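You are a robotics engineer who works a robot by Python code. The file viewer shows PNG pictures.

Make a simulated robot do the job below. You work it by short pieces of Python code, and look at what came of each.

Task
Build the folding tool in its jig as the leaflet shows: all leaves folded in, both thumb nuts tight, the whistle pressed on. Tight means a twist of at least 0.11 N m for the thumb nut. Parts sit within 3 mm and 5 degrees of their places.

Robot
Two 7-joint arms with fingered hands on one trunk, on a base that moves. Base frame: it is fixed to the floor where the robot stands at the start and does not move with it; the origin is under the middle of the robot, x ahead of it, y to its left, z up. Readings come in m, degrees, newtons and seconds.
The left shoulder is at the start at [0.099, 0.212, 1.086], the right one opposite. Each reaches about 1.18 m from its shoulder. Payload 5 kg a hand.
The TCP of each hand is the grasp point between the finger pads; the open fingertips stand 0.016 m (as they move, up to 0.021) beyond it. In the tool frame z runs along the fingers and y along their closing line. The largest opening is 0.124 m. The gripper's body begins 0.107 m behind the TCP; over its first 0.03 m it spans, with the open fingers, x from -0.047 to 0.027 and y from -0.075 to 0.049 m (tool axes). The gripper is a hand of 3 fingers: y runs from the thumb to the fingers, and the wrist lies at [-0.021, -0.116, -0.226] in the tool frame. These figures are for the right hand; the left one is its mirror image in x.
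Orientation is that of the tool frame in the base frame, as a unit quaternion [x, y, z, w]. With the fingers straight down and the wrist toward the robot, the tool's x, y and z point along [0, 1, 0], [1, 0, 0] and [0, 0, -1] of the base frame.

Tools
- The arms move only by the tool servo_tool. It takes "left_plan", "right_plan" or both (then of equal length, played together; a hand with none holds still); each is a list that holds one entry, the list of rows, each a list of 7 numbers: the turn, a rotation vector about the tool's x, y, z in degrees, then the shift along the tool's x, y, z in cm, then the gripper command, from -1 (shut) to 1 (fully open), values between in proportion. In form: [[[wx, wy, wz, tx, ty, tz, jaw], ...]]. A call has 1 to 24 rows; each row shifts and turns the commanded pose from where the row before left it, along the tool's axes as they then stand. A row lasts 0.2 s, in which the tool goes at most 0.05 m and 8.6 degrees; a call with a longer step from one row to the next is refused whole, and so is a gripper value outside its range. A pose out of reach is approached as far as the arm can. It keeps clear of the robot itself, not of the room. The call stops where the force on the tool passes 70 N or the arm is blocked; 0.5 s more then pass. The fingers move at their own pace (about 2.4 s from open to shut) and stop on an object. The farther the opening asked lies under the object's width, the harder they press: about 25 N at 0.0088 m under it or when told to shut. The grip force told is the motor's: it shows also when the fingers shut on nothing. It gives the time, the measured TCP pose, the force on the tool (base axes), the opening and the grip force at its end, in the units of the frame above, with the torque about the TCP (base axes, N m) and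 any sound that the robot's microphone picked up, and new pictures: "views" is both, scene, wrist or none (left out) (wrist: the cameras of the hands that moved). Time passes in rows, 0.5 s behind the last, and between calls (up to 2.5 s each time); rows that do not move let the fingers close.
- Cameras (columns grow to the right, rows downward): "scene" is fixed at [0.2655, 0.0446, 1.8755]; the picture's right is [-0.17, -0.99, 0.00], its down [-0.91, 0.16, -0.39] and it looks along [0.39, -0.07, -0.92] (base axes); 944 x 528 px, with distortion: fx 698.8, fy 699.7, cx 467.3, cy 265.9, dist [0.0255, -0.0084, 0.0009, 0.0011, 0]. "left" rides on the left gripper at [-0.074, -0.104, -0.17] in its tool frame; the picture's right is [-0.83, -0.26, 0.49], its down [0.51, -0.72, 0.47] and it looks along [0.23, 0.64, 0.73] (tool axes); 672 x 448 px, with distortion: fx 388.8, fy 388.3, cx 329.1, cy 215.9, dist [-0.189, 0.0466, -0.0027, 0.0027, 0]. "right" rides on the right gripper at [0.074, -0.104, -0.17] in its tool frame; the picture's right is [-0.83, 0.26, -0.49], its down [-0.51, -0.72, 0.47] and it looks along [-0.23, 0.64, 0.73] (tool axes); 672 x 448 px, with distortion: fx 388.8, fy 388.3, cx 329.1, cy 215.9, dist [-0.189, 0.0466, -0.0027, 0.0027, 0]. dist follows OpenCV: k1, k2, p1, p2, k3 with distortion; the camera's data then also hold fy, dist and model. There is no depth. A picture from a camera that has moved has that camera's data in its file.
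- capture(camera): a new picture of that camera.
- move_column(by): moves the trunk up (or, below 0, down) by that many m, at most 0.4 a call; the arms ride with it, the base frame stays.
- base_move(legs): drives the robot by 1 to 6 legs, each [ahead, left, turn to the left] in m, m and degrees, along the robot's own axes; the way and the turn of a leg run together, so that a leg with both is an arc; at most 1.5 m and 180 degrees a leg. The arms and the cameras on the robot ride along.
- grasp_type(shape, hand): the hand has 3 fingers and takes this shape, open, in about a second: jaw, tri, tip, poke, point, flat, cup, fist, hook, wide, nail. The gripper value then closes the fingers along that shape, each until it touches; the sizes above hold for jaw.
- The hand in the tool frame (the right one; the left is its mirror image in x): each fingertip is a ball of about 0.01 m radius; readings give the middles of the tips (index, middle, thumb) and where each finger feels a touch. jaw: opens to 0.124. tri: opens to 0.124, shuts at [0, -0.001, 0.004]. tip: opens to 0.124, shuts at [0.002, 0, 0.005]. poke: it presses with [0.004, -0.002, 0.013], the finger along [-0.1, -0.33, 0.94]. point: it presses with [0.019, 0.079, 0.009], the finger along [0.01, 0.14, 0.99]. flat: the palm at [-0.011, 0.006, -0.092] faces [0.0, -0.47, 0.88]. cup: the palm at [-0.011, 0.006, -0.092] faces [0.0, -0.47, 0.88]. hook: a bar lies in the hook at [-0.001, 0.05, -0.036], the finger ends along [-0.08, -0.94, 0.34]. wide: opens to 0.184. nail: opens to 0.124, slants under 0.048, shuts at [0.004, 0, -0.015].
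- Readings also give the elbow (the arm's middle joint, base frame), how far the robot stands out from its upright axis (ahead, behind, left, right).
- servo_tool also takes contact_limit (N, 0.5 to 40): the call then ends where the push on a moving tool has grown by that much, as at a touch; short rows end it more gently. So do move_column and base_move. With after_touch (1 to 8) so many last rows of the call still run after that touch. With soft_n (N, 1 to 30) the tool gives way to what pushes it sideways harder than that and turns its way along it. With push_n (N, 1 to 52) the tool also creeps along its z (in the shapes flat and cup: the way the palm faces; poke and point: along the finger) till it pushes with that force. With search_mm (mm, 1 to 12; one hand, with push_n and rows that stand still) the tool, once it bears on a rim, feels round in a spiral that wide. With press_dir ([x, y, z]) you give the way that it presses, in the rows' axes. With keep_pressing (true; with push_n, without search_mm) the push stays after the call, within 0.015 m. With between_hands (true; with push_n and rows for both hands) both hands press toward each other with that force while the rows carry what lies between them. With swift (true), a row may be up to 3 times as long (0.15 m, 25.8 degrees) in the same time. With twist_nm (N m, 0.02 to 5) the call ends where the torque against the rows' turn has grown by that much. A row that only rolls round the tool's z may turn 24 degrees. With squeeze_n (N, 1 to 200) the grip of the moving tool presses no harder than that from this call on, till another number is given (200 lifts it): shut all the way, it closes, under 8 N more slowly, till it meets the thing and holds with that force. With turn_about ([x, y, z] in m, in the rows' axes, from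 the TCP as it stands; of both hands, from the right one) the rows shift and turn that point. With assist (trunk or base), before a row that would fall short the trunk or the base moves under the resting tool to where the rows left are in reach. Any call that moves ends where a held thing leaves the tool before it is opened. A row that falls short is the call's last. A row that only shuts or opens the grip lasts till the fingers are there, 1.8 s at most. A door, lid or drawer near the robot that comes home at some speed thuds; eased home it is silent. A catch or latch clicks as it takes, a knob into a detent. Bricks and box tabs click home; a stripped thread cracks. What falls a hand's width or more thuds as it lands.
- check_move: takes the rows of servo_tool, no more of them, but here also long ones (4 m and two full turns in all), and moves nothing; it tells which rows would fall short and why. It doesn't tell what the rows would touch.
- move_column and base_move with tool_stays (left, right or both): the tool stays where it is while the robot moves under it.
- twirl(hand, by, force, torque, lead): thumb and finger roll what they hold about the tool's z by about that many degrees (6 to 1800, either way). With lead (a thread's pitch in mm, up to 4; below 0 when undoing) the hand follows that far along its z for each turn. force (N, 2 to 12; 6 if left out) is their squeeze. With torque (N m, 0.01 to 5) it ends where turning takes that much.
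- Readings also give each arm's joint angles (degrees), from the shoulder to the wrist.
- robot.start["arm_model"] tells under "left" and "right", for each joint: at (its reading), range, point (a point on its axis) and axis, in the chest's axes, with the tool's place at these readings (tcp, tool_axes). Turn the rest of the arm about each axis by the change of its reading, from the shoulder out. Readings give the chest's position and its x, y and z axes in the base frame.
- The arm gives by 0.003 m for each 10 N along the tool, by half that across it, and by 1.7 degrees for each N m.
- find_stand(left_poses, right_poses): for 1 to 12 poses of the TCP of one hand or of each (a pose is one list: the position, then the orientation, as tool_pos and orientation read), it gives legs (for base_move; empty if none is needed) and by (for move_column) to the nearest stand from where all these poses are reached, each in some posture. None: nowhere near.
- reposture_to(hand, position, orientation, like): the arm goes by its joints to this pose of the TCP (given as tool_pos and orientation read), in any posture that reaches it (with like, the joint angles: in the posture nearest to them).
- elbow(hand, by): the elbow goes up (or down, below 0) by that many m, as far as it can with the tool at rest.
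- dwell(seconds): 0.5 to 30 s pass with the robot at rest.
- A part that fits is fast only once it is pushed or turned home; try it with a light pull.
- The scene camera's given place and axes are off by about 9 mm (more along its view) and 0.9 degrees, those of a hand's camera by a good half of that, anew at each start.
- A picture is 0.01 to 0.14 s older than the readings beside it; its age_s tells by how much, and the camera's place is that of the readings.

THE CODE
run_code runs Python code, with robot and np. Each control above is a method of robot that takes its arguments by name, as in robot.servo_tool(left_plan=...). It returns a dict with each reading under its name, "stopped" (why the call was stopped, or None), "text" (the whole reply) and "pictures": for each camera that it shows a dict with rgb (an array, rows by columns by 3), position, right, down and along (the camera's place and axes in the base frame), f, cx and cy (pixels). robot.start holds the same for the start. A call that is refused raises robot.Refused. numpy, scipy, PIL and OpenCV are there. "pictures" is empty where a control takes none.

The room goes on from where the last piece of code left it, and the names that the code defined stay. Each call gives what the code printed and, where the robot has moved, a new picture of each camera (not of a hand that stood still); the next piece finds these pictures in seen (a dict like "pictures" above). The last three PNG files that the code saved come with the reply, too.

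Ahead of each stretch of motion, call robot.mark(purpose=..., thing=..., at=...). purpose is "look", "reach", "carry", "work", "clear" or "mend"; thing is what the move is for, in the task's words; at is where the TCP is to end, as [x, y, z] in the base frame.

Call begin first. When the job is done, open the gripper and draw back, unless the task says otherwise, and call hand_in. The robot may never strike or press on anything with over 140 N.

Request:
begin()

```text
The code runs in /workdir/runs/start0.
t: 0.0
left_tool_pos: [0.7877, 0.3395, 1.1794]
left_orientation: [0.707, 0.707, 0.0, 0.0]
left_contact_force: [0.4, 0.2, -0.4]
left_ft_torque: [0.02, 0.02, -0.02]
left_opening: 0.1238
left_gripper_force: 0.1
left_shape: jaw
left_fingertips: [[-0.0089, 0.0707, 0.0047], [0.0155, 0.0717, 0.0049], [-0.0003, -0.0722, 0.0017]]
left_joint angles: [114.7, 41.5, -27.3, 95.6, 55.0, -114.5, 26.6]
left_elbow: [0.4653, 0.5172, 1.0435]
right_tool_pos: [0.7263, -0.3783, 1.0947]
right_orientation: [0.707, 0.707, 0.0, 0.0]
right_contact_force: [0.1, 0.2, -0.1]
right_ft_torque: [-0.01, -0.04, -0.02]
right_opening: 0.1235
right_gripper_force: 0.1
right_shape: jaw
right_fingertips: [[0.0092, 0.071, 0.0042], [-0.0162, 0.072, 0.0046], [0.0003, -0.0717, 0.0016]]
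right_joint angles: [15.2, 121.2, 31.9, 109.0, 97.1, -57.1, 39.8]
right_elbow: [0.2179, -0.6084, 1.3205]
trunk travel left (down, up): [-0.275, 0.288]
robot x, y, heading: [0.0004, 0.0013, -0.1]
stands out: [0.883, 0.297, 0.612, 0.707]
chest position: [0.0828, -0.0001, 1.0977]
chest axes: [[0.8074, 0.0, -0.59], [0.0, 1.0, 0.0], [0.59, 0.0, 0.8074]]
at 0 s; pictures: scene, right, left
```

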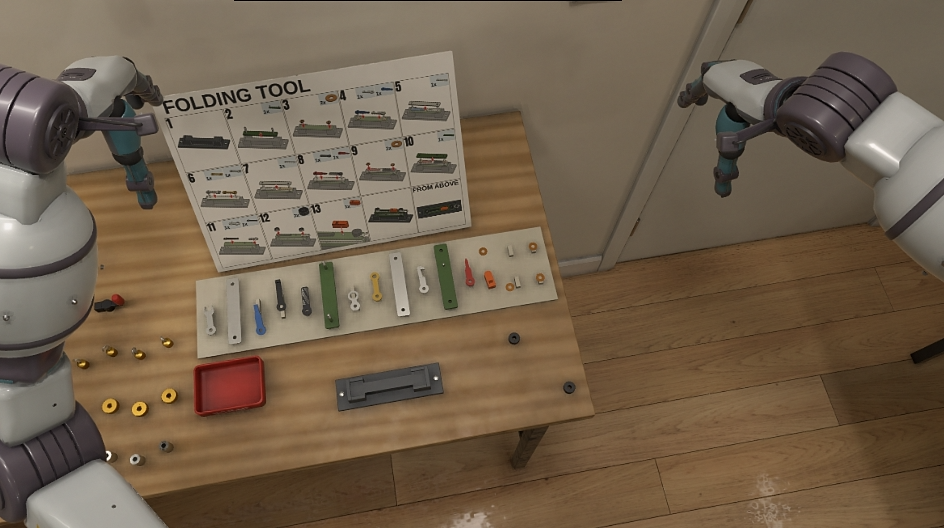

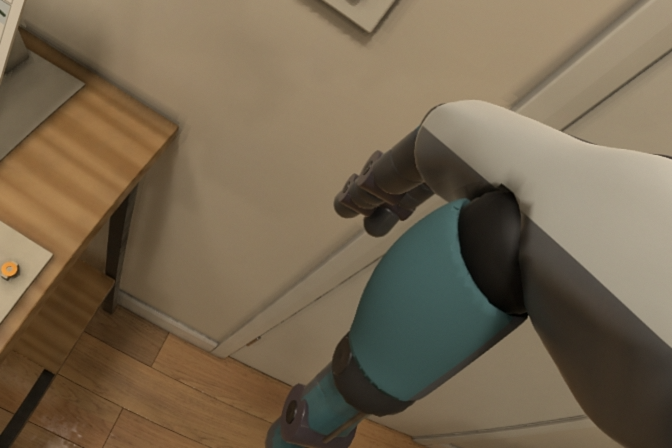

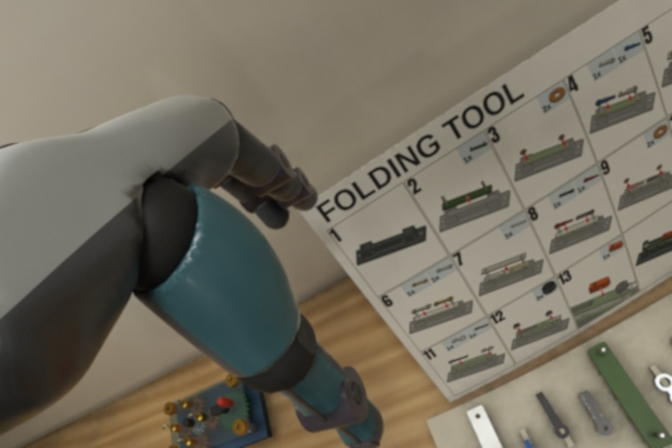

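```python
import numpy as np, cv2
from PIL import Image
print(robot.start.keys())
P=robot.start['pictures']
for k,v in P.items():
    print(k,{a:(b if a!='rgb' else b.shape) for a,b in v.items()})
print(robot.start['arm_model'])
def crop(pic,x0,y0,x1,y1,s,name):
    im=pic['rgb'] if isinstance(pic,dict) else pic
    c=cv2.resize(im[y0:y1,x0:x1],None,fx=s,fy=s,interpolation=cv2.INTER_CUBIC)
    Image.fromarray(c).save(name)
crop(P['scene'],150,40,490,280,4,'a.png')
crop(P['scene'],180,215,600,430,3.5,'b.png')
crop(P['left'],310,0,672,448,3,'c.png')
```

```text
dict_keys(['stopped', 'text', 't', 'left_tool_pos', 'left_orientation', 'left_contact_force', 'left_ft_torque', 'left_opening', 'left_gripper_force', 'left_shape', 'left_fingertips', 'left_joint angles', 'left_elbow', 'right_tool_pos', 'right_orientation', 'right_contact_force', 'right_ft_torque', 'right_opening', 'right_gripper_force', 'right_shape', 'right_fingertips', 'right_joint angles', 'right_elbow', 'trunk travel left (down, up)', 'robot x, y, heading', 'stands out', 'chest position', 'chest axes', 'pictures', 'arm_model'])
scene {'position': array([0.2655, 0.0446, 1.8755]), 'right': array([-0.1702, -0.9854,  0.    ]), 'down': array([-0.9069,  0.1566, -0.3911]), 'along': array([ 0.3854, -0.0665, -0.9203]), 'f': 698.8, 'cx': 467.3, 'cy': 265.9, 'fy': 699.7, 'dist': array([ 0.0255, -0.0084,  0.0009,  0.0011,  0.    ]), 'model': 'radial', 'age_s': 0.089, 'rgb': (528, 944, 3)}
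right {'position': array([ 0.623 , -0.3049,  1.2637]), 'right': array([ 0.2615, -0.8306,  0.4916]), 'down': array([-0.7211, -0.5067, -0.4725]), 'along': array([ 0.6416, -0.231 , -0.7314]), 'f': 388.8, 'cx': 329.1, 'cy': 215.9, 'fy': 388.3, 'dist': array([-0.189 ,  0.0466, -0.0027,  0.0027,  0.    ]), 'model': 'radial', 'age_s': 0.029, 'rgb': (448, 672, 3)}
left {'position': array([0.6833, 0.2652, 1.3508]), 'right': array([-0.2625, -0.8299, -0.4923]), 'down': array([-0.7219,  0.5074, -0.4705]), 'along': array([ 0.6403,  0.2318, -0.7323]), 'f': 388.8, 'cx': 329.1, 'cy': 215.9, 'fy': 388.3, 'dist': array([-0.189 ,  0.0466, -0.0027,  0.0027,  0.    ]), 'model': 'radial', 'age_s': 0.037, 'rgb': (448, 672, 3)}
{'left': {'at': [114.69, 41.5, -27.29, 95.65, 54.97, -114.53, 26.57], 'range': [[-66.0, 170.0], [-23.0, 147.0], [-147.0, 147.0], [2.0, 144.0], [-164.0, 164.0], [-115.0, 115.0], [-172.0, 172.0]], 'point': [[0.02, 0.1279, 0.0], [0.02, 0.2117, 0.0], [0.1176, 0.3068, 0.0449], [0.3421, 0.5164, 0.1832], [0.3432, 0.4814, 0.3247], [0.2947, 0.3592, 0.5947], [0.3473, 0.3592, 0.5788]], 'axis': [[0.0, -1.0, 0.0], [-0.4177, 0.0, 0.9086], [-0.6804, -0.6627, -0.3128], [0.7266, -0.6656, -0.1706], [0.1617, 0.4069, -0.899], [-0.1297, -0.8944, -0.4281], [-0.9571, 0.0001, 0.2897]], 'slides': [False, False, False, False, False, False, False], 'tcp': [0.5212, 0.3378, 0.481], 'tool_axes': [[0.0001, 1.0, 0.0], [0.8074, -0.0001, 0.59], [0.59, 0.0, -0.8074]]}, 'right': {'at': [15.24, 121.22, 31.92, 108.99, 97.12, -57.14, 39.78], 'range': [[-66.0, 170.0], [-23.0, 147.0], [-147.0, 147.0], [2.0, 144.0], [-164.0, 164.0], [-115.0, 115.0], [-172.0, 172.0]], 'point': [[0.02, -0.128, 0.0], [0.02, -0.2117, 0.0], [0.0004, -0.3345, 0.0718], [-0.0201, -0.611, 0.2629], [0.0833, -0.5609, 0.3527], [0.2954, -0.3996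, 0.4911], [0.348, -0.3996, 0.4752]], 'axis': [[0.0, -1.0, 0.0], [-0.9648, 0.0, -0.263], [-0.1363, -0.8552, 0.5], [-0.701, 0.4399, 0.5613], [0.7062, 0.5374, 0.4609], [0.1851, -0.7685, 0.6125], [0.9572, -0.0001, -0.2893]], 'slides': [False, False, False, False, False, False, False], 'tcp': [0.522, -0.3782, 0.3774], 'tool_axes': [[0.0001, 1.0, 0.0], [0.8071, -0.0001, 0.5904], [0.5904, 0.0, -0.8071]]}}
at 0 s; pictures: a.png, b.png, c.png
```

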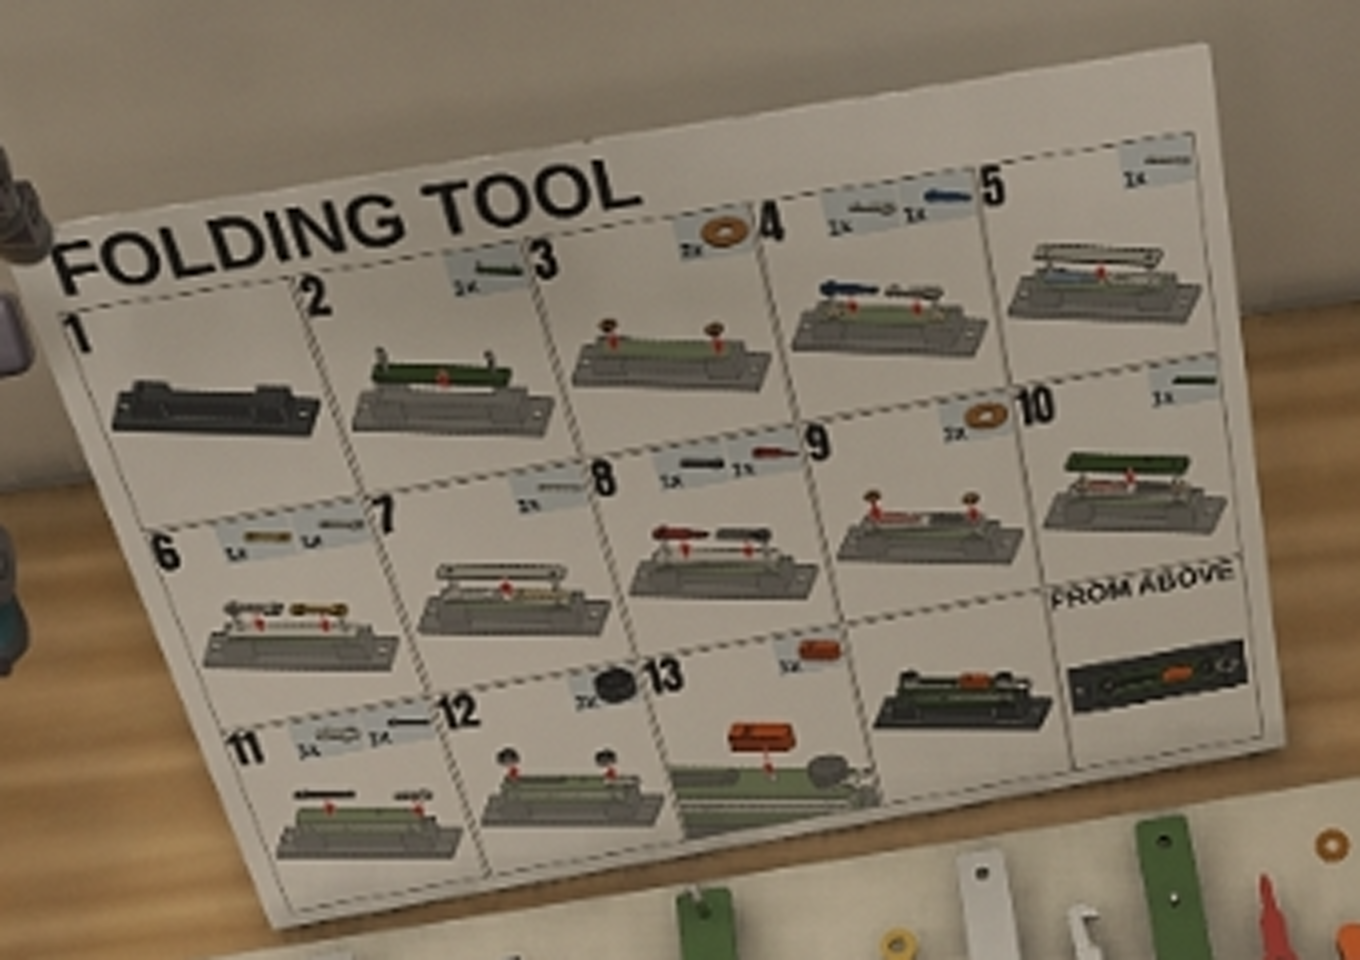

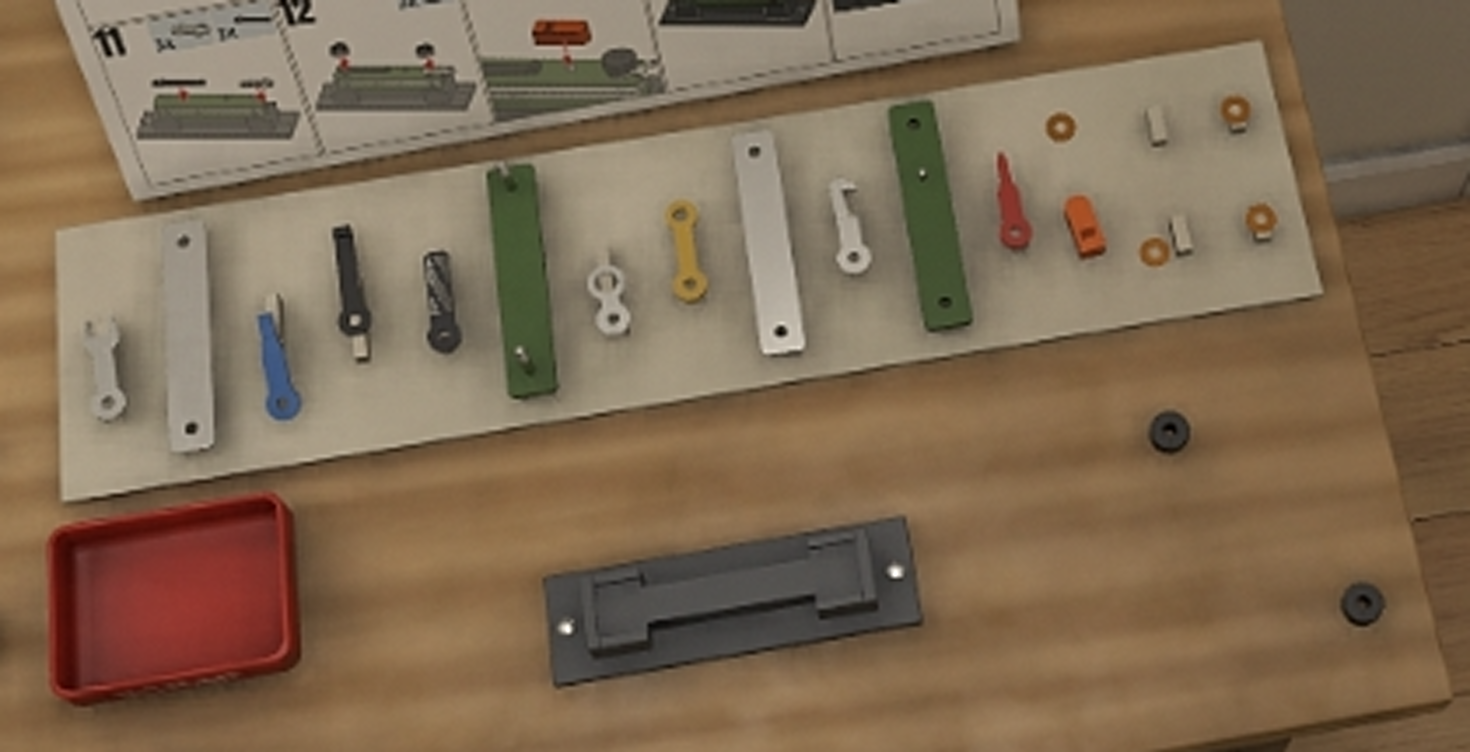

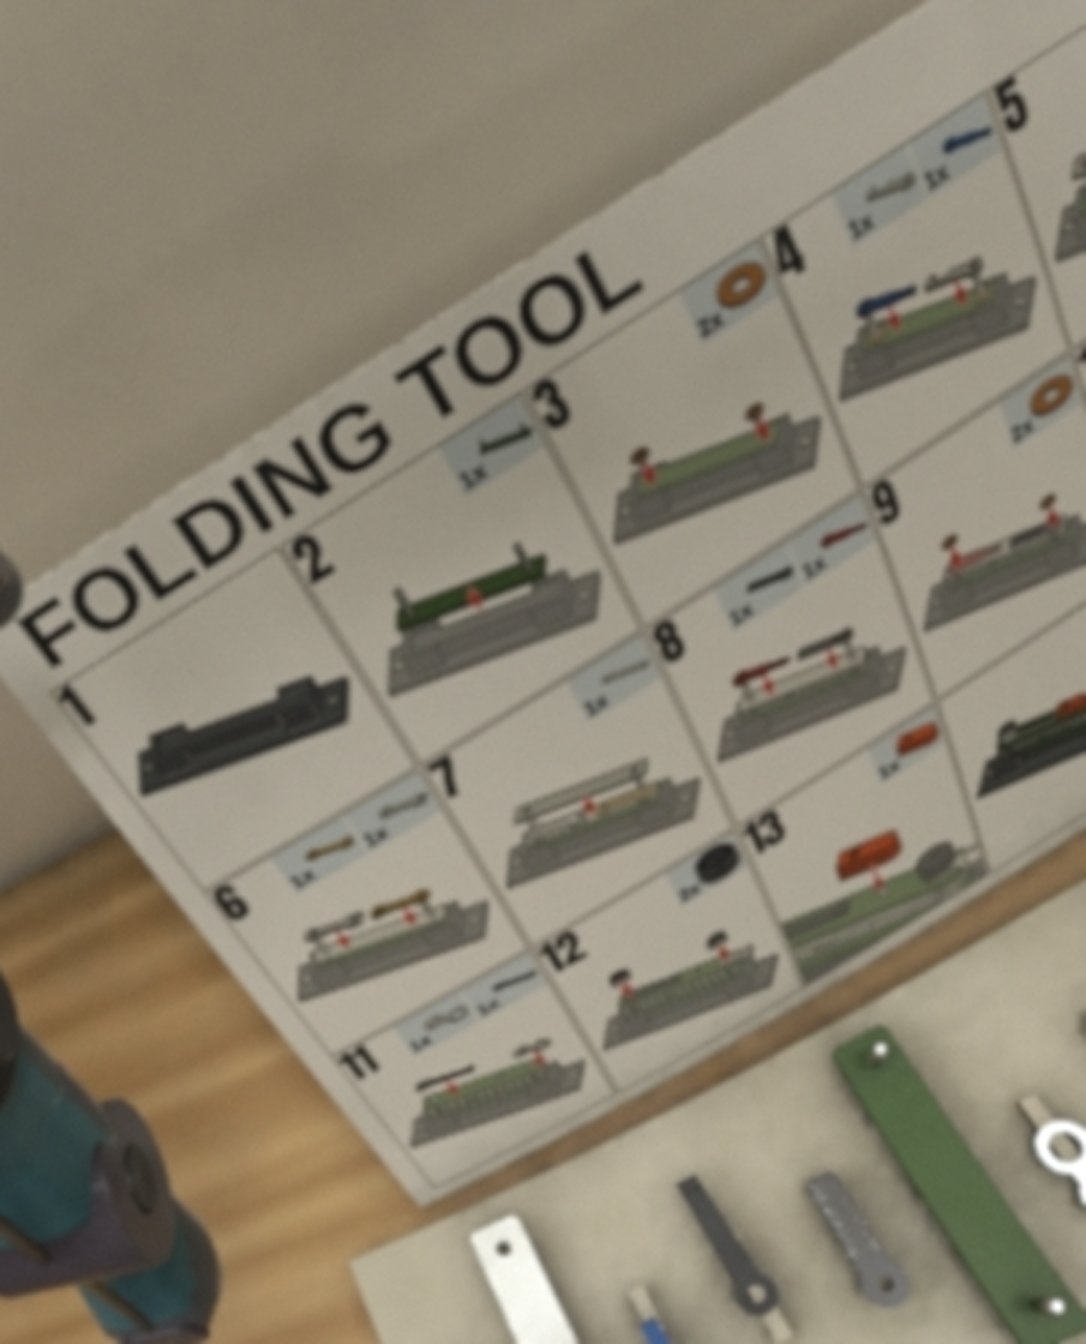

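```python
import time
def getpic(cam):
    r=robot.capture(camera=cam)
    return r['pictures'][cam]
def avgpic(cam,n=8):
    ps=[getpic(cam) for _ in range(n)]
    p=dict(ps[-1]); p['rgb']=np.clip(np.mean([q['rgb'].astype(np.float32) for q in ps],0)+0.5,0,255).astype(np.uint8)
    p['sd']=np.mean(np.std([q['rgb'].astype(np.float32) for q in ps],0))
    return p
t0=time.time()
S0=avgpic('scene',12); print(S0['sd'],time.time()-t0)
L0=avgpic('left',8); R0=avgpic('right',4); print(L0['sd'],R0['sd'])
def crop(pic,x0,y0,x1,y1,s,name,gain=1.0):
    im=pic['rgb'] if isinstance(pic,dict) else pic
    c=cv2.resize(im[y0:y1,x0:x1],None,fx=s,fy=s,interpolation=cv2.INTER_LANCZOS4)
    c=np.clip(c.astype(np.float32)*gain,0,255).astype(np.uint8)
    Image.fromarray(c).save(name)
crop(S0,190,245,390,365,7,'a.png',1.2)
crop(S0,370,220,570,340,7,'b.png',1.2)
crop(S0,325,345,455,420,10,'c.png',1.8)
```

```text
0.7158467 16.219686031341553
5.142564 3.6513274
at 0 s; pictures: a.png, b.png, c.png
```

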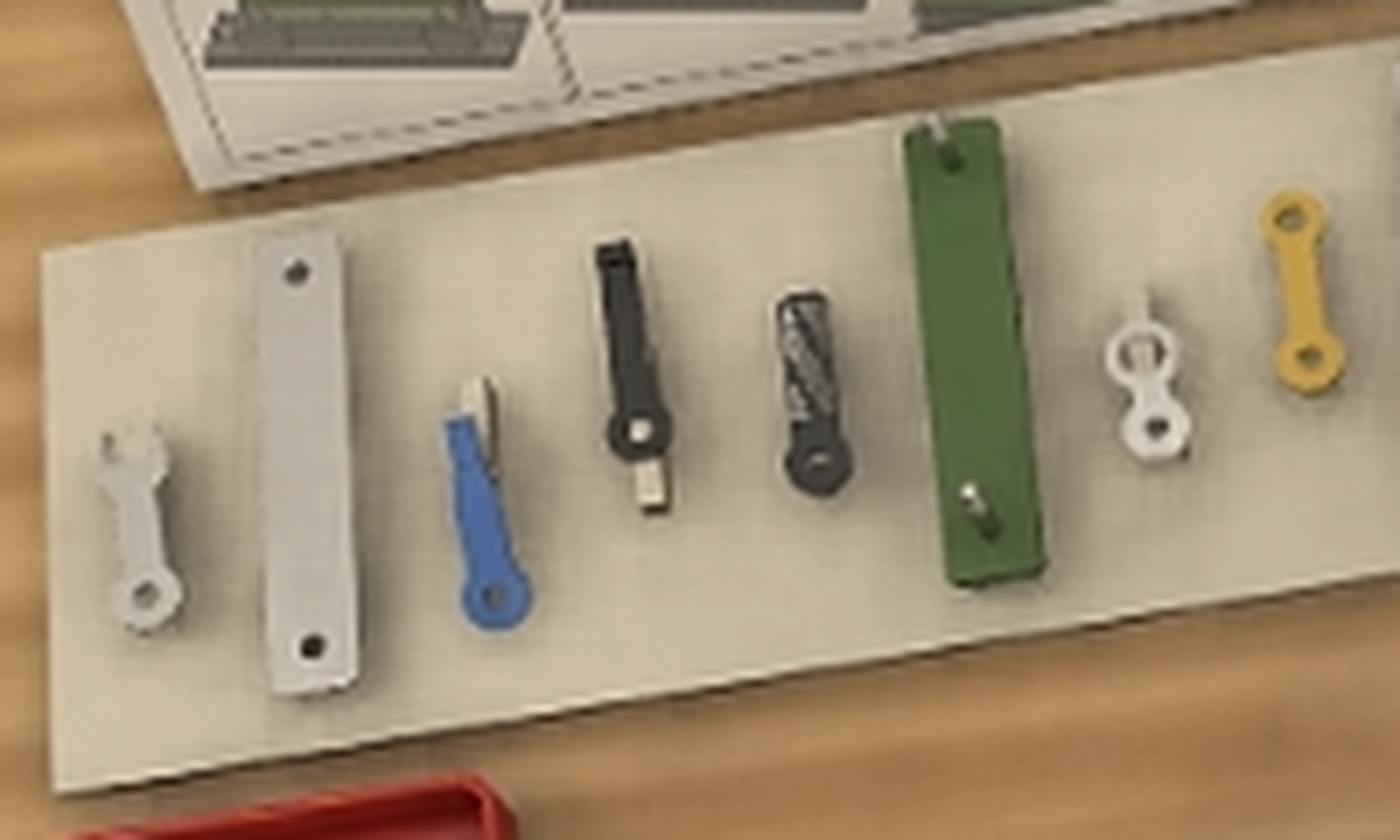

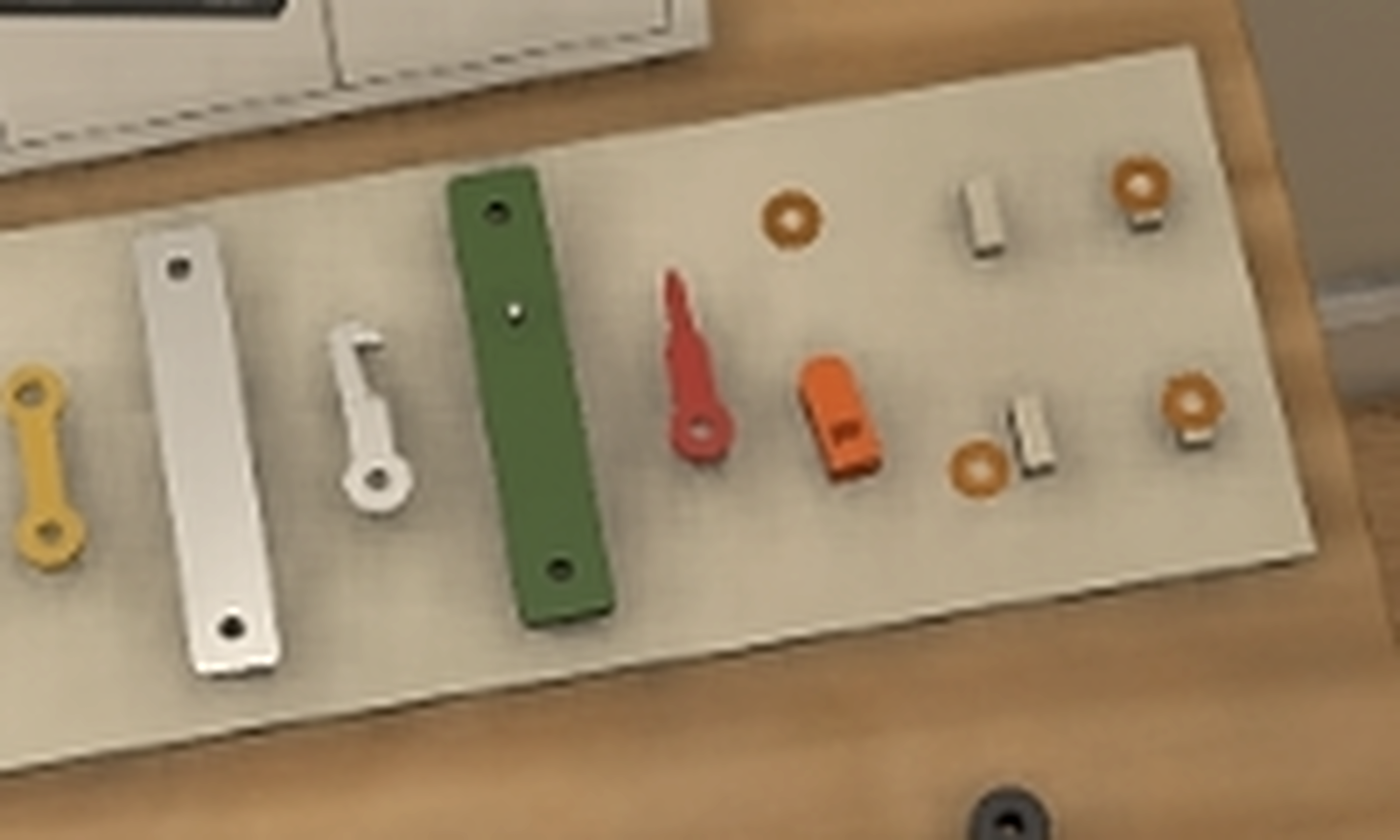

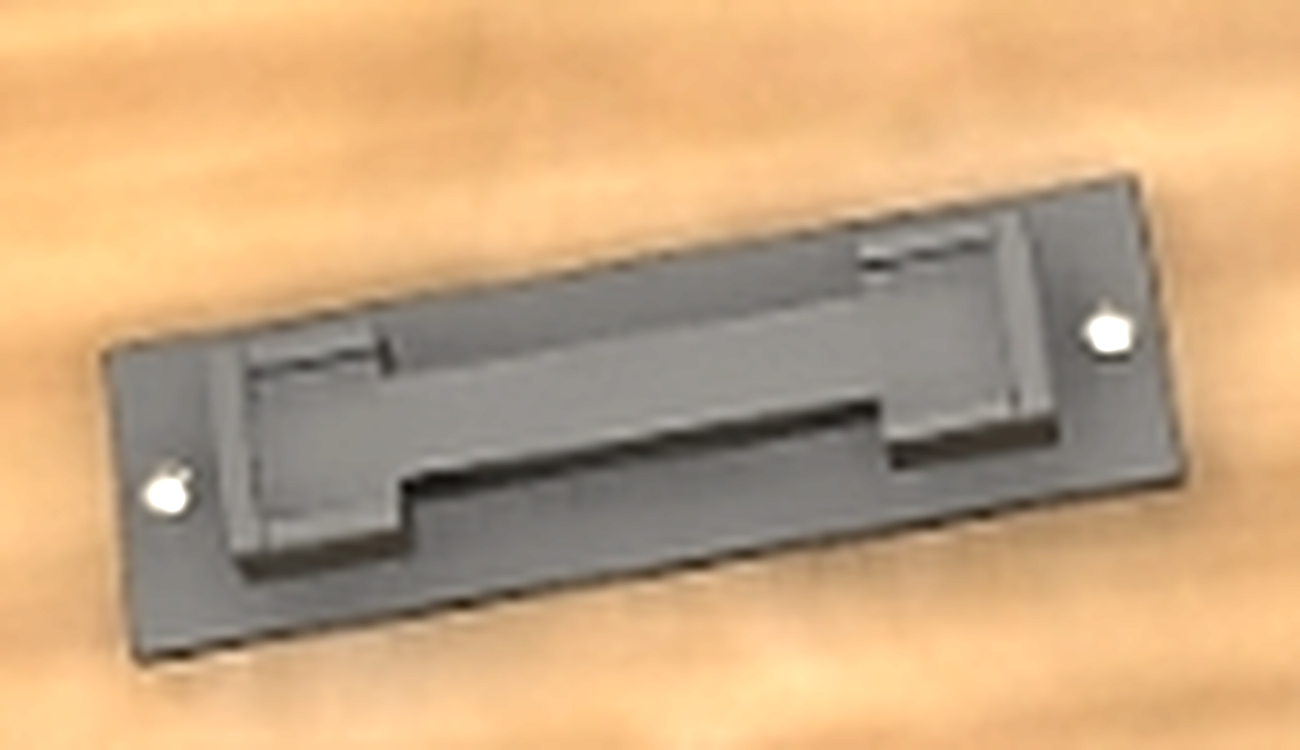

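```python
from scipy.spatial.transform import Rotation as Rot
def Kof(p): return np.array([[p['f'],0,p['cx']],[0,p['fy'],p['cy']],[0,0,1.]])
def Rof(p):
    M=np.array([p['right'],p['down'],p['along']],float).T
    U,_,Vt=np.linalg.svd(M); return U@Vt
def ray(p,u,v):
    x=cv2.undistortPointsIter(np.array([[[u,v]]],float),Kof(p),np.array(p['dist'],float),None,None,(3,50,1e-10))[0,0]
    d=Rof(p)@np.array([x[0],x[1],1.]); return np.array(p['position'],float),d/np.linalg.norm(d)
def onz(p,u,v,z):
    o,d=ray(p,u,v); return o+d*(z-o[2])/d[2]
def proj(p,X):
    X=np.atleast_2d(np.array(X,float)); Xc=(X-p['position'])@Rof(p)
    return cv2.projectPoints(Xc,np.zeros(3),np.zeros(3),Kof(p),np.array(p['dist'],float))[0][:,0,:]
def tri(obs):
    A=np.zeros((3,3));b=np.zeros(3);rs=[]
    for p,u,v in obs:
        o,d=ray(p,u,v);M=np.eye(3)-np.outer(d,d);A+=M;b+=M@o;rs.append((o,M))
    X=np.linalg.solve(A,b); return X,[float(np.linalg.norm(M@(X-o))) for o,M in rs]
np.set_printoptions(precision=4,suppress=True,linewidth=160)
def cs(x0,y0,s,u,v): return (x0+(u+0.5)/s-0.5,y0+(v+0.5)/s-0.5)
crop(L0,410,320,672,448,5,'a.png',1.0)
crop(R0,0,180,120,340,6,'b.png',1.0)
print(tri([(S0,*cs(190,245,7,297,271)),(L0,*cs(310,0,3,503,1248))]))
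print(tri([(S0,*cs(190,245,7,44,252)),(L0,*cs(310,0,3,352,1262))]))
print(tri([(S0,*cs(190,245,7,820,460)),(L0,*cs(310,0,3,886,1284))]))
print(tri([(S0,*cs(190,245,7,200,190)),(L0,*cs(310,0,3,422,1205))]))
print(tri([(S0,*cs(370,220,7,1190,45)),(R0,52,254)]))
print(tri([(S0,*cs(370,220,7,1140,185)),(R0,9,269)]))
print(tri([(S0,521,111),(R0,178,126)]))
```

```text
(array([0.7364, 0.3423, 0.8354]), [0.0028123668244301138, 0.0028123668244300457])
(array([0.7588, 0.4063, 0.817 ]), [0.0014882434868939444, 0.0014882434868938492])
(array([0.6653, 0.2241, 0.8532]), [0.004842294465450554, 0.004842294465450581])
(array([0.7685, 0.3688, 0.818 ]), [0.0026750708182779834, 0.0026750708182778104])
(array([ 0.7553, -0.1633,  0.824 ]), [0.0013178303272070807, 0.0013178303272068752])
(array([ 0.715 , -0.1418,  0.8374]), [0.0018264667579602652, 0.0018264667579601457])
(array([ 0.9965, -0.1812,  0.8233]), [0.006850097483837086, 0.006850097483837225])
at 0 s; pictures: a.png, b.png
```

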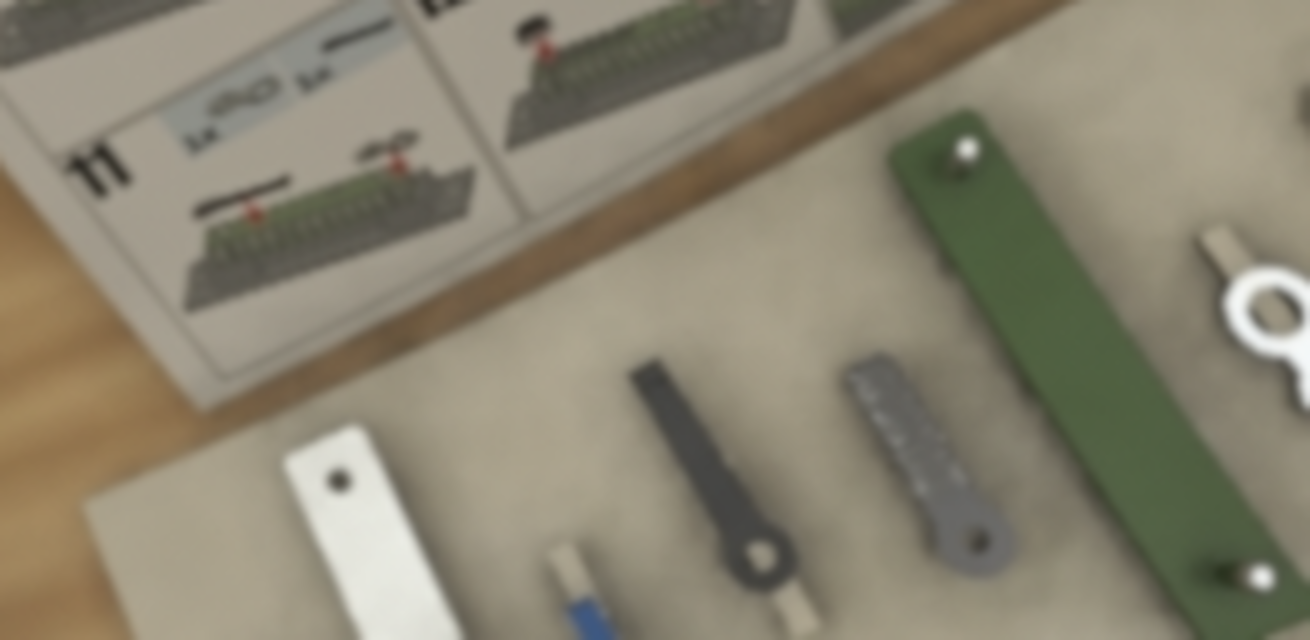

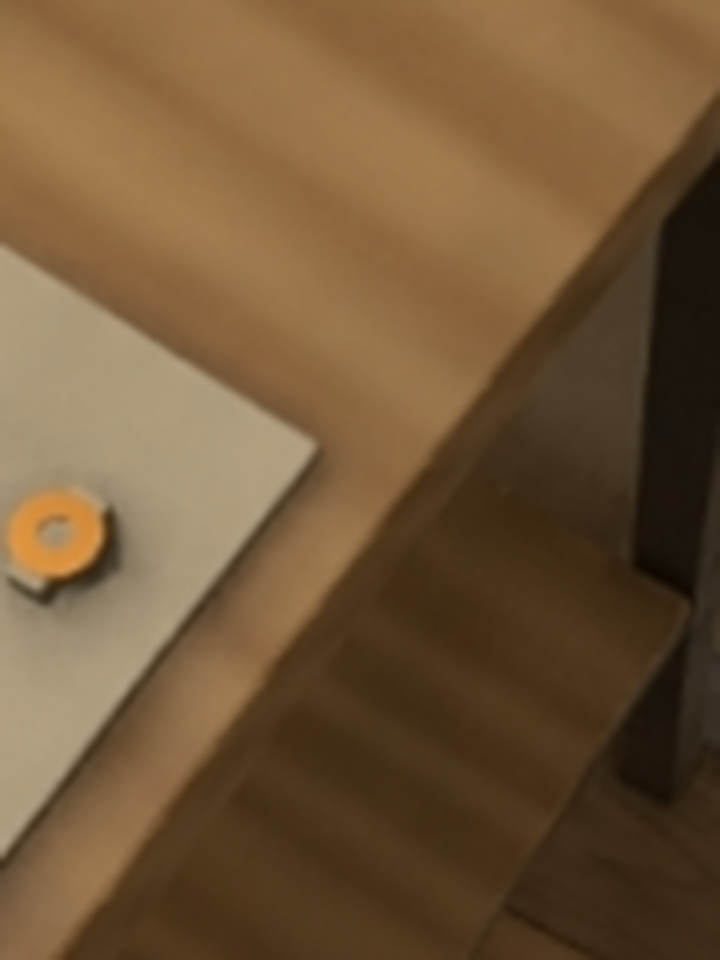

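```python
def ortho(p,x0,x1,y0,y1,z,res,name=None,gain=1.0,grid=0.01,lab=0.02,marks=()):
    # image: up = +x, left = +y
    xs=np.arange(x1,x0,-res); ys=np.arange(y1,y0,-res)
    X,Y=np.meshgrid(xs,ys,indexing='ij')
    pts=np.stack([X.ravel(),Y.ravel(),np.full(X.size,z)],1)
    uv=projf(p,pts).reshape(len(xs),len(ys),2).astype(np.float32)
    im=cv2.remap(p['rgb'],uv[...,0],uv[...,1],cv2.INTER_CUBIC)
    im=np.clip(im.astype(np.float32)*gain,0,255).astype(np.uint8)
    if name:
        o=im.copy()
        if grid:
            for x in np.arange(np.ceil(x0/grid)*grid,x1,grid):
                r=int(round((x1-x)/res)); big=abs(x/lab-round(x/lab))<1e-6
                cv2.line(o,(0,r),(14 if big else 7,r),(0,255,255),1)
                if big: cv2.putText(o,'%.3f'%x,(16,r+4),cv2.FONT_HERSHEY_SIMPLEX,0.4,(0,255,255),1)
            for y in np.arange(np.ceil(y0/grid)*grid,y1,grid):
                c=int(round((y1-y)/res)); big=abs(y/lab-round(y/lab))<1e-6
                cv2.line(o,(c,0),(c,14 if big else 7),(0,255,255),1)
                if big: cv2.putText(o,'%.3f'%y,(c-20,26),cv2.FONT_HERSHEY_SIMPLEX,0.4,(0,255,255),1)
        for m in marks:
            cv2.drawMarker(o,(int(round((y1-m[1])/res)),int(round((x1-m[0])/res))),(255,0,255),cv2.MARKER_CROSS,12,1)
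        Image.fromarray(o).save(name)
    return im
def projf(p,X):
    Xc=(np.atleast_2d(X)-np.array(p['position']))@Rof(p)
    z=np.maximum(Xc[:,2],1e-3); x=Xc[:,0]/z;y=Xc[:,1]/z
    k1,k2,p1,p2,k3=p['dist']; r2=x*x+y*y; s=1+k1*r2+k2*r2*r2+k3*r2**3
    xd=x*s+2*p1*x*y+p2*(r2+2*x*x); yd=y*s+p1*(r2+2*y*y)+2*p2*x*y
    return np.stack([p['f']*xd+p['cx'],p['fy']*yd+p['cy']],1)
ortho(S0,0.42,0.82,-0.22,0.46,0.83,0.0004,'a.png',1.2,0.01,0.05)
# leaflet straightened
src=np.float32([cs(150,40,4,62,315),cs(150,40,4,1195,131),cs(150,40,4,1263,737),cs(150,40,4,292,912)])
dst=np.float32([[20,20],[1620,20],[1620,1020],[20,1020]])
H=cv2.getPerspectiveTransform(src,dst)
w=cv2.warpPerspective(S0['rgb'],H,(1640,1040),flags=cv2.INTER_LANCZOS4)
Image.fromarray(np.clip(w*1.35,0,255).astype(np.uint8)).save('b.png')
print(tri([(S0,*cs(150,40,4,62,315)),(L0,*cs(310,0,3,55,690))]))
print(tri([(S0,*cs(150,40,4,977,168)),(L0,*cs(310,0,3,985,92))]))
print(tri([(S0,*cs(150,40,4,292,912)),(L0,*cs(310,0,3,436,1187))]))
```

```text
(array([0.7614, 0.2949, 1.2458]), [0.0076711488028821705, 0.007671148802881842])
(array([0.8922, 0.0412, 1.0933]), [0.009812371688844763, 0.009812371688844765])
(array([0.7718, 0.3593, 0.8242]), [0.0029834424930897867, 0.002983442493089774])
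at 0 s; pictures: a.png, b.png
```

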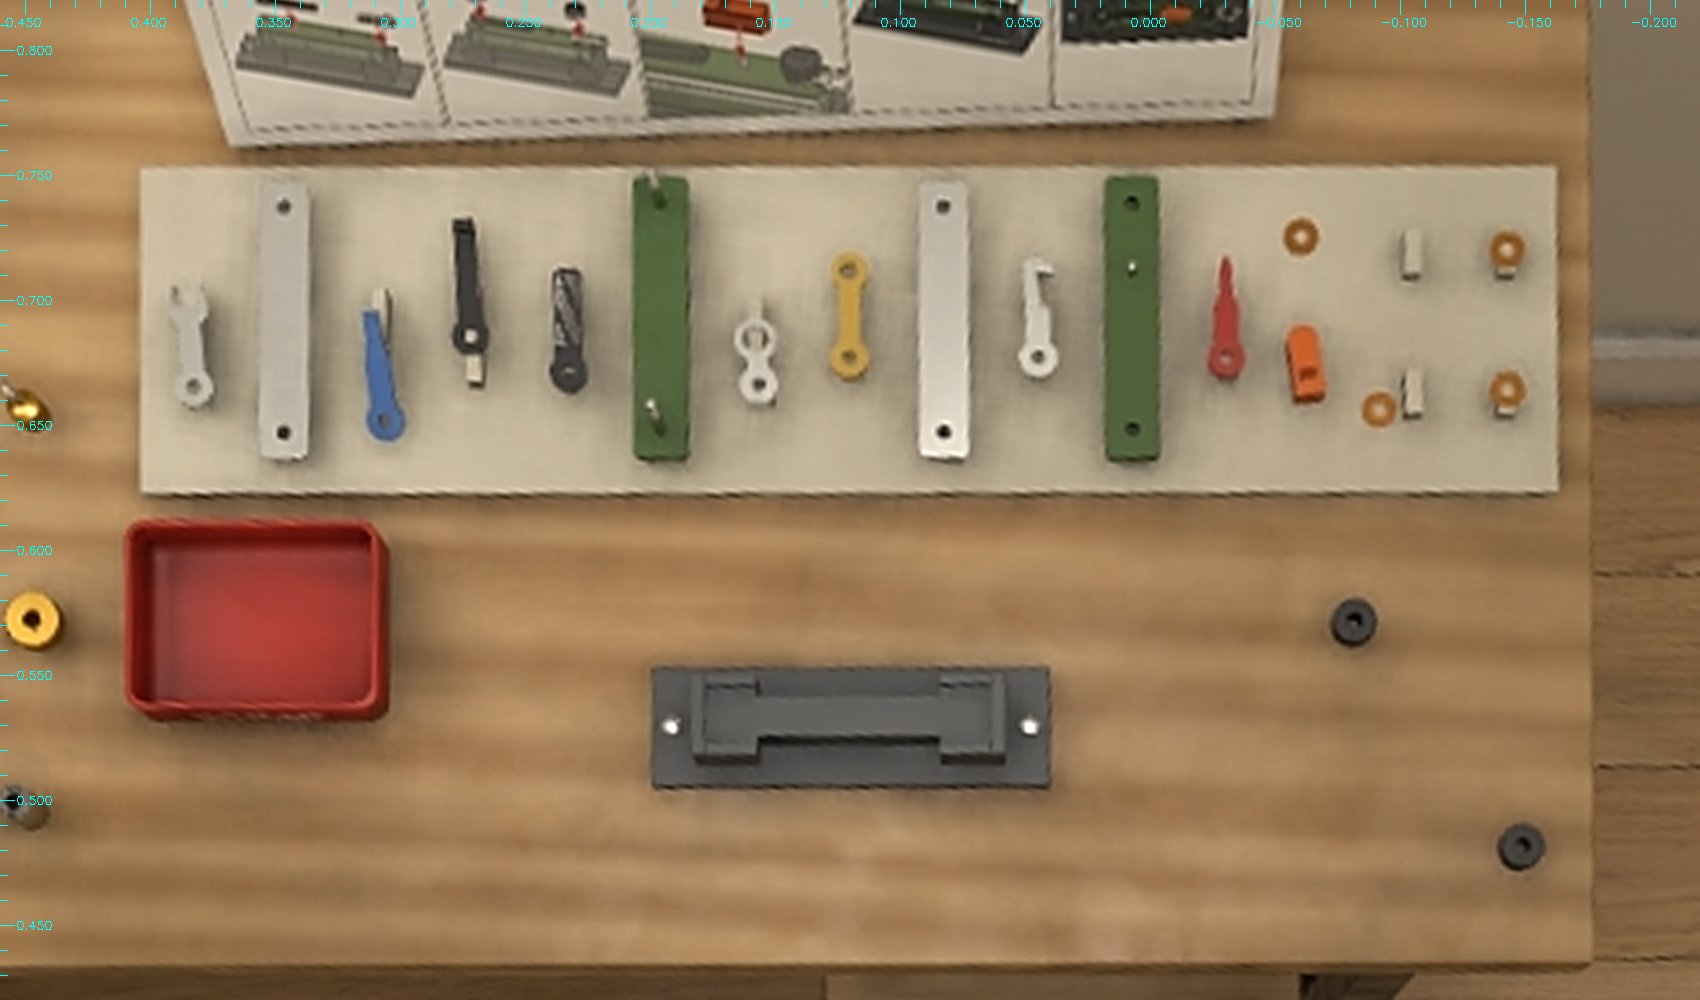

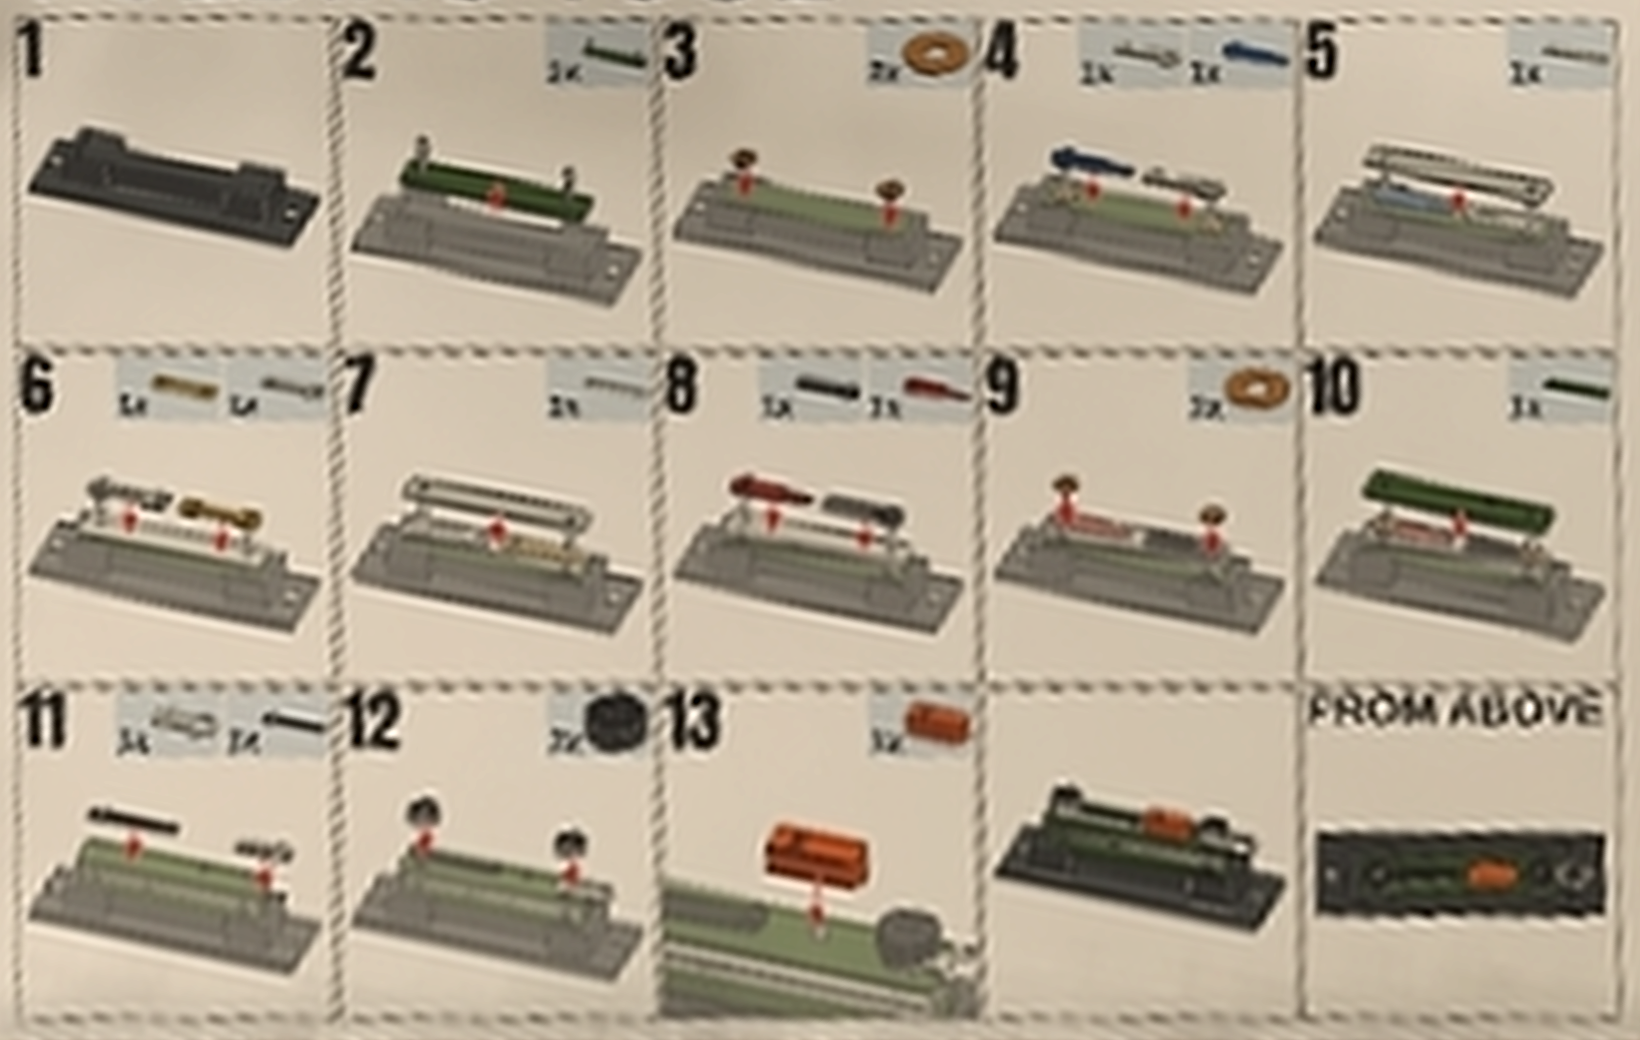

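```python
R_DOWN=np.array([[0,1,0],[1,0,0],[0,0,-1.]]).T
def Ryaw(deg): return Rot.from_euler('z',deg,degrees=True).as_matrix()@R_DOWN
def pose_of(r,h): return np.array(r[h+'_tool_pos'],float),Rot.from_quat(r[h+'_orientation']).as_matrix()
def plist(p,R): return [float(x) for x in p]+[float(x) for x in Rot.from_matrix(R).as_quat()]
def rows_between(poses,jaws):
    rows=[]
    for (p0,R0_),(p1,R1_),j in zip(poses[:-1],poses[1:],jaws):
        w=np.degrees(Rot.from_matrix(R0_.T@R1_).as_rotvec()); t=R0_.T@(p1-p0)*100
        rows.append([float(x) for x in w]+[float(x) for x in t]+[float(j)])
    return rows
ST=robot.start
rp=[plist([0.69,y,0.835],Ryaw(90)) for y in (-0.145,0.0,0.2,0.31,0.385)]+[plist([0.53,y,0.85],Ryaw(0)) for y in (0.075,0.165)]
lp=[plist([0.69,y,0.835],Ryaw(-90)) for y in (0.045,0.233,0.385)]+[plist([0.53,y,0.85],Ryaw(0)) for y in (0.075,0.165)]
print(robot.find_stand(right_poses=rp,left_poses=lp)['text'])
def chk(h,poses,st=None):
    st=st or ST
    ps=[pose_of(st,h)]+poses
    r=robot.check_move(**{h+'_plan':[rows_between(ps,[1]*len(poses))]})
    return r['text']
for y in (-0.145,0.0,0.2,0.31,0.385):
    print(y,chk('right',[(np.array([0.66,y,0.95]),Ryaw(90)),(np.array([0.69,y,0.835]),Ryaw(90)),(np.array([0.69,y,0.9]),Ryaw(90)),(np.array([0.53,0.165,0.9]),Ryaw(0)),(np.array([0.53,0.165,0.85]),Ryaw(0))]))
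for y in (0.045,0.233,0.385):
    print(y,chk('left',[(np.array([0.66,y,0.95]),Ryaw(-90)),(np.array([0.69,y,0.835]),Ryaw(-90)),(np.array([0.69,y,0.9]),Ryaw(-90)),(np.array([0.53,0.075,0.9]),Ryaw(0)),(np.array([0.53,0.075,0.85]),Ryaw(0))]))
```

```text
legs: [[0.0, 0.075, 0.0]]
by: 0.1
-0.145 right hand would fall short: row 4, 5 (row 4: joint 2 at its end (1 is at the shoulder); short by 0.107 m and 28.0 degrees; another posture of the arm reaches the last pose; with assist the robot looks for a place from which the rows are in reach)
right fingertips at the last pose, as now bent (base frame): [[0.602, 0.174, 0.846], [0.603, 0.149, 0.845], [0.459, 0.165, 0.848]]
0.0 right hand would fall short: row 4, 5 (row 4: joint 2 at its end (1 is at the shoulder); short by 0.106 m and 41.0 degrees; another posture of the arm reaches the last pose; with assist the robot looks for a place from which the rows are in reach)
right fingertips at the last pose, as now bent (base frame): [[0.602, 0.174, 0.846], [0.603, 0.149, 0.845], [0.459, 0.165, 0.848]]
0.2 right hand would fall short: row 1, 2, 3, 4, 5 (row 1: joint 2 at its end (1 is at the shoulder); short by 0.116 m and 18.0 degrees; another posture of the arm reaches the last pose; with assist the robot looks for a place from which the rows are in reach)
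right fingertips at the last pose, as now bent (base frame): [[0.602, 0.174, 0.846], [0.603, 0.149, 0.845], [0.459, 0.165, 0.848]]
0.31 right hand would fall short: row 1, 2, 3, 4, 5 (row 1: joint 2 at its end (1 is at the shoulder); short by 0.229 m and 29.0 degrees; another posture of the arm reaches the last pose; with assist the robot looks for a place from which the rows are in reach)
right fingertips at the last pose, as now bent (base frame): [[0.602, 0.174, 0.846], [0.603, 0.149, 0.845], [0.459, 0.165, 0.848]]
0.385 right hand would fall short: row 1, 2, 3, 4, 5 (row 1: joint 2 at its end (1 is at the shoulder); short by 0.309 m and 36.0 degrees; another posture of the arm reaches the last pose; with assist the robot looks for a place from which the rows are in reach)
right fingertips at the last pose, as now bent (base frame): [[0.602, 0.174, 0.846], [0.603, 0.149, 0.845], [0.459, 0.165, 0.848]]
0.045 left hand would fall short: row 4, 5 (row 4: joint 4 at its end (1 is at the shoulder); short by 0.018 m and 8.0 degrees; the last pose is in reach with the trunk moved by 0.1 m; with assist the robot looks for a place from which the rows are in reach)
left fingertips at the last pose, as now bent (base frame): [[0.601, 0.064, 0.845], [0.601, 0.089, 0.844], [0.458, 0.073, 0.847]]
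0.233 left hand would fall short: row 4, 5 (row 4: joint 4 at its end (1 is at the shoulder); short by 0.029 m and 11.0 degrees; the last pose is in reach with the trunk moved by 0.1 m; with assist the robot looks for a place from which the rows are in reach)
left fingertips at the last pose, as now bent (base frame): [[0.601, 0.064, 0.845], [0.601, 0.089, 0.844], [0.458, 0.073, 0.847]]
0.385 left hand would fall short: row 4, 5 (row 4: joint 4 at its end (1 is at the shoulder); short by 0.054 m and 13.0 degrees; the last pose is in reach with the trunk moved by 0.1 m; with assist the robot looks for a place from which the rows are in reach)
left fingertips at the last pose, as now bent (base frame): [[0.601, 0.064, 0.845], [0.601, 0.089, 0.844], [0.458, 0.073, 0.847]]
at 0 s; pictures: scene
```

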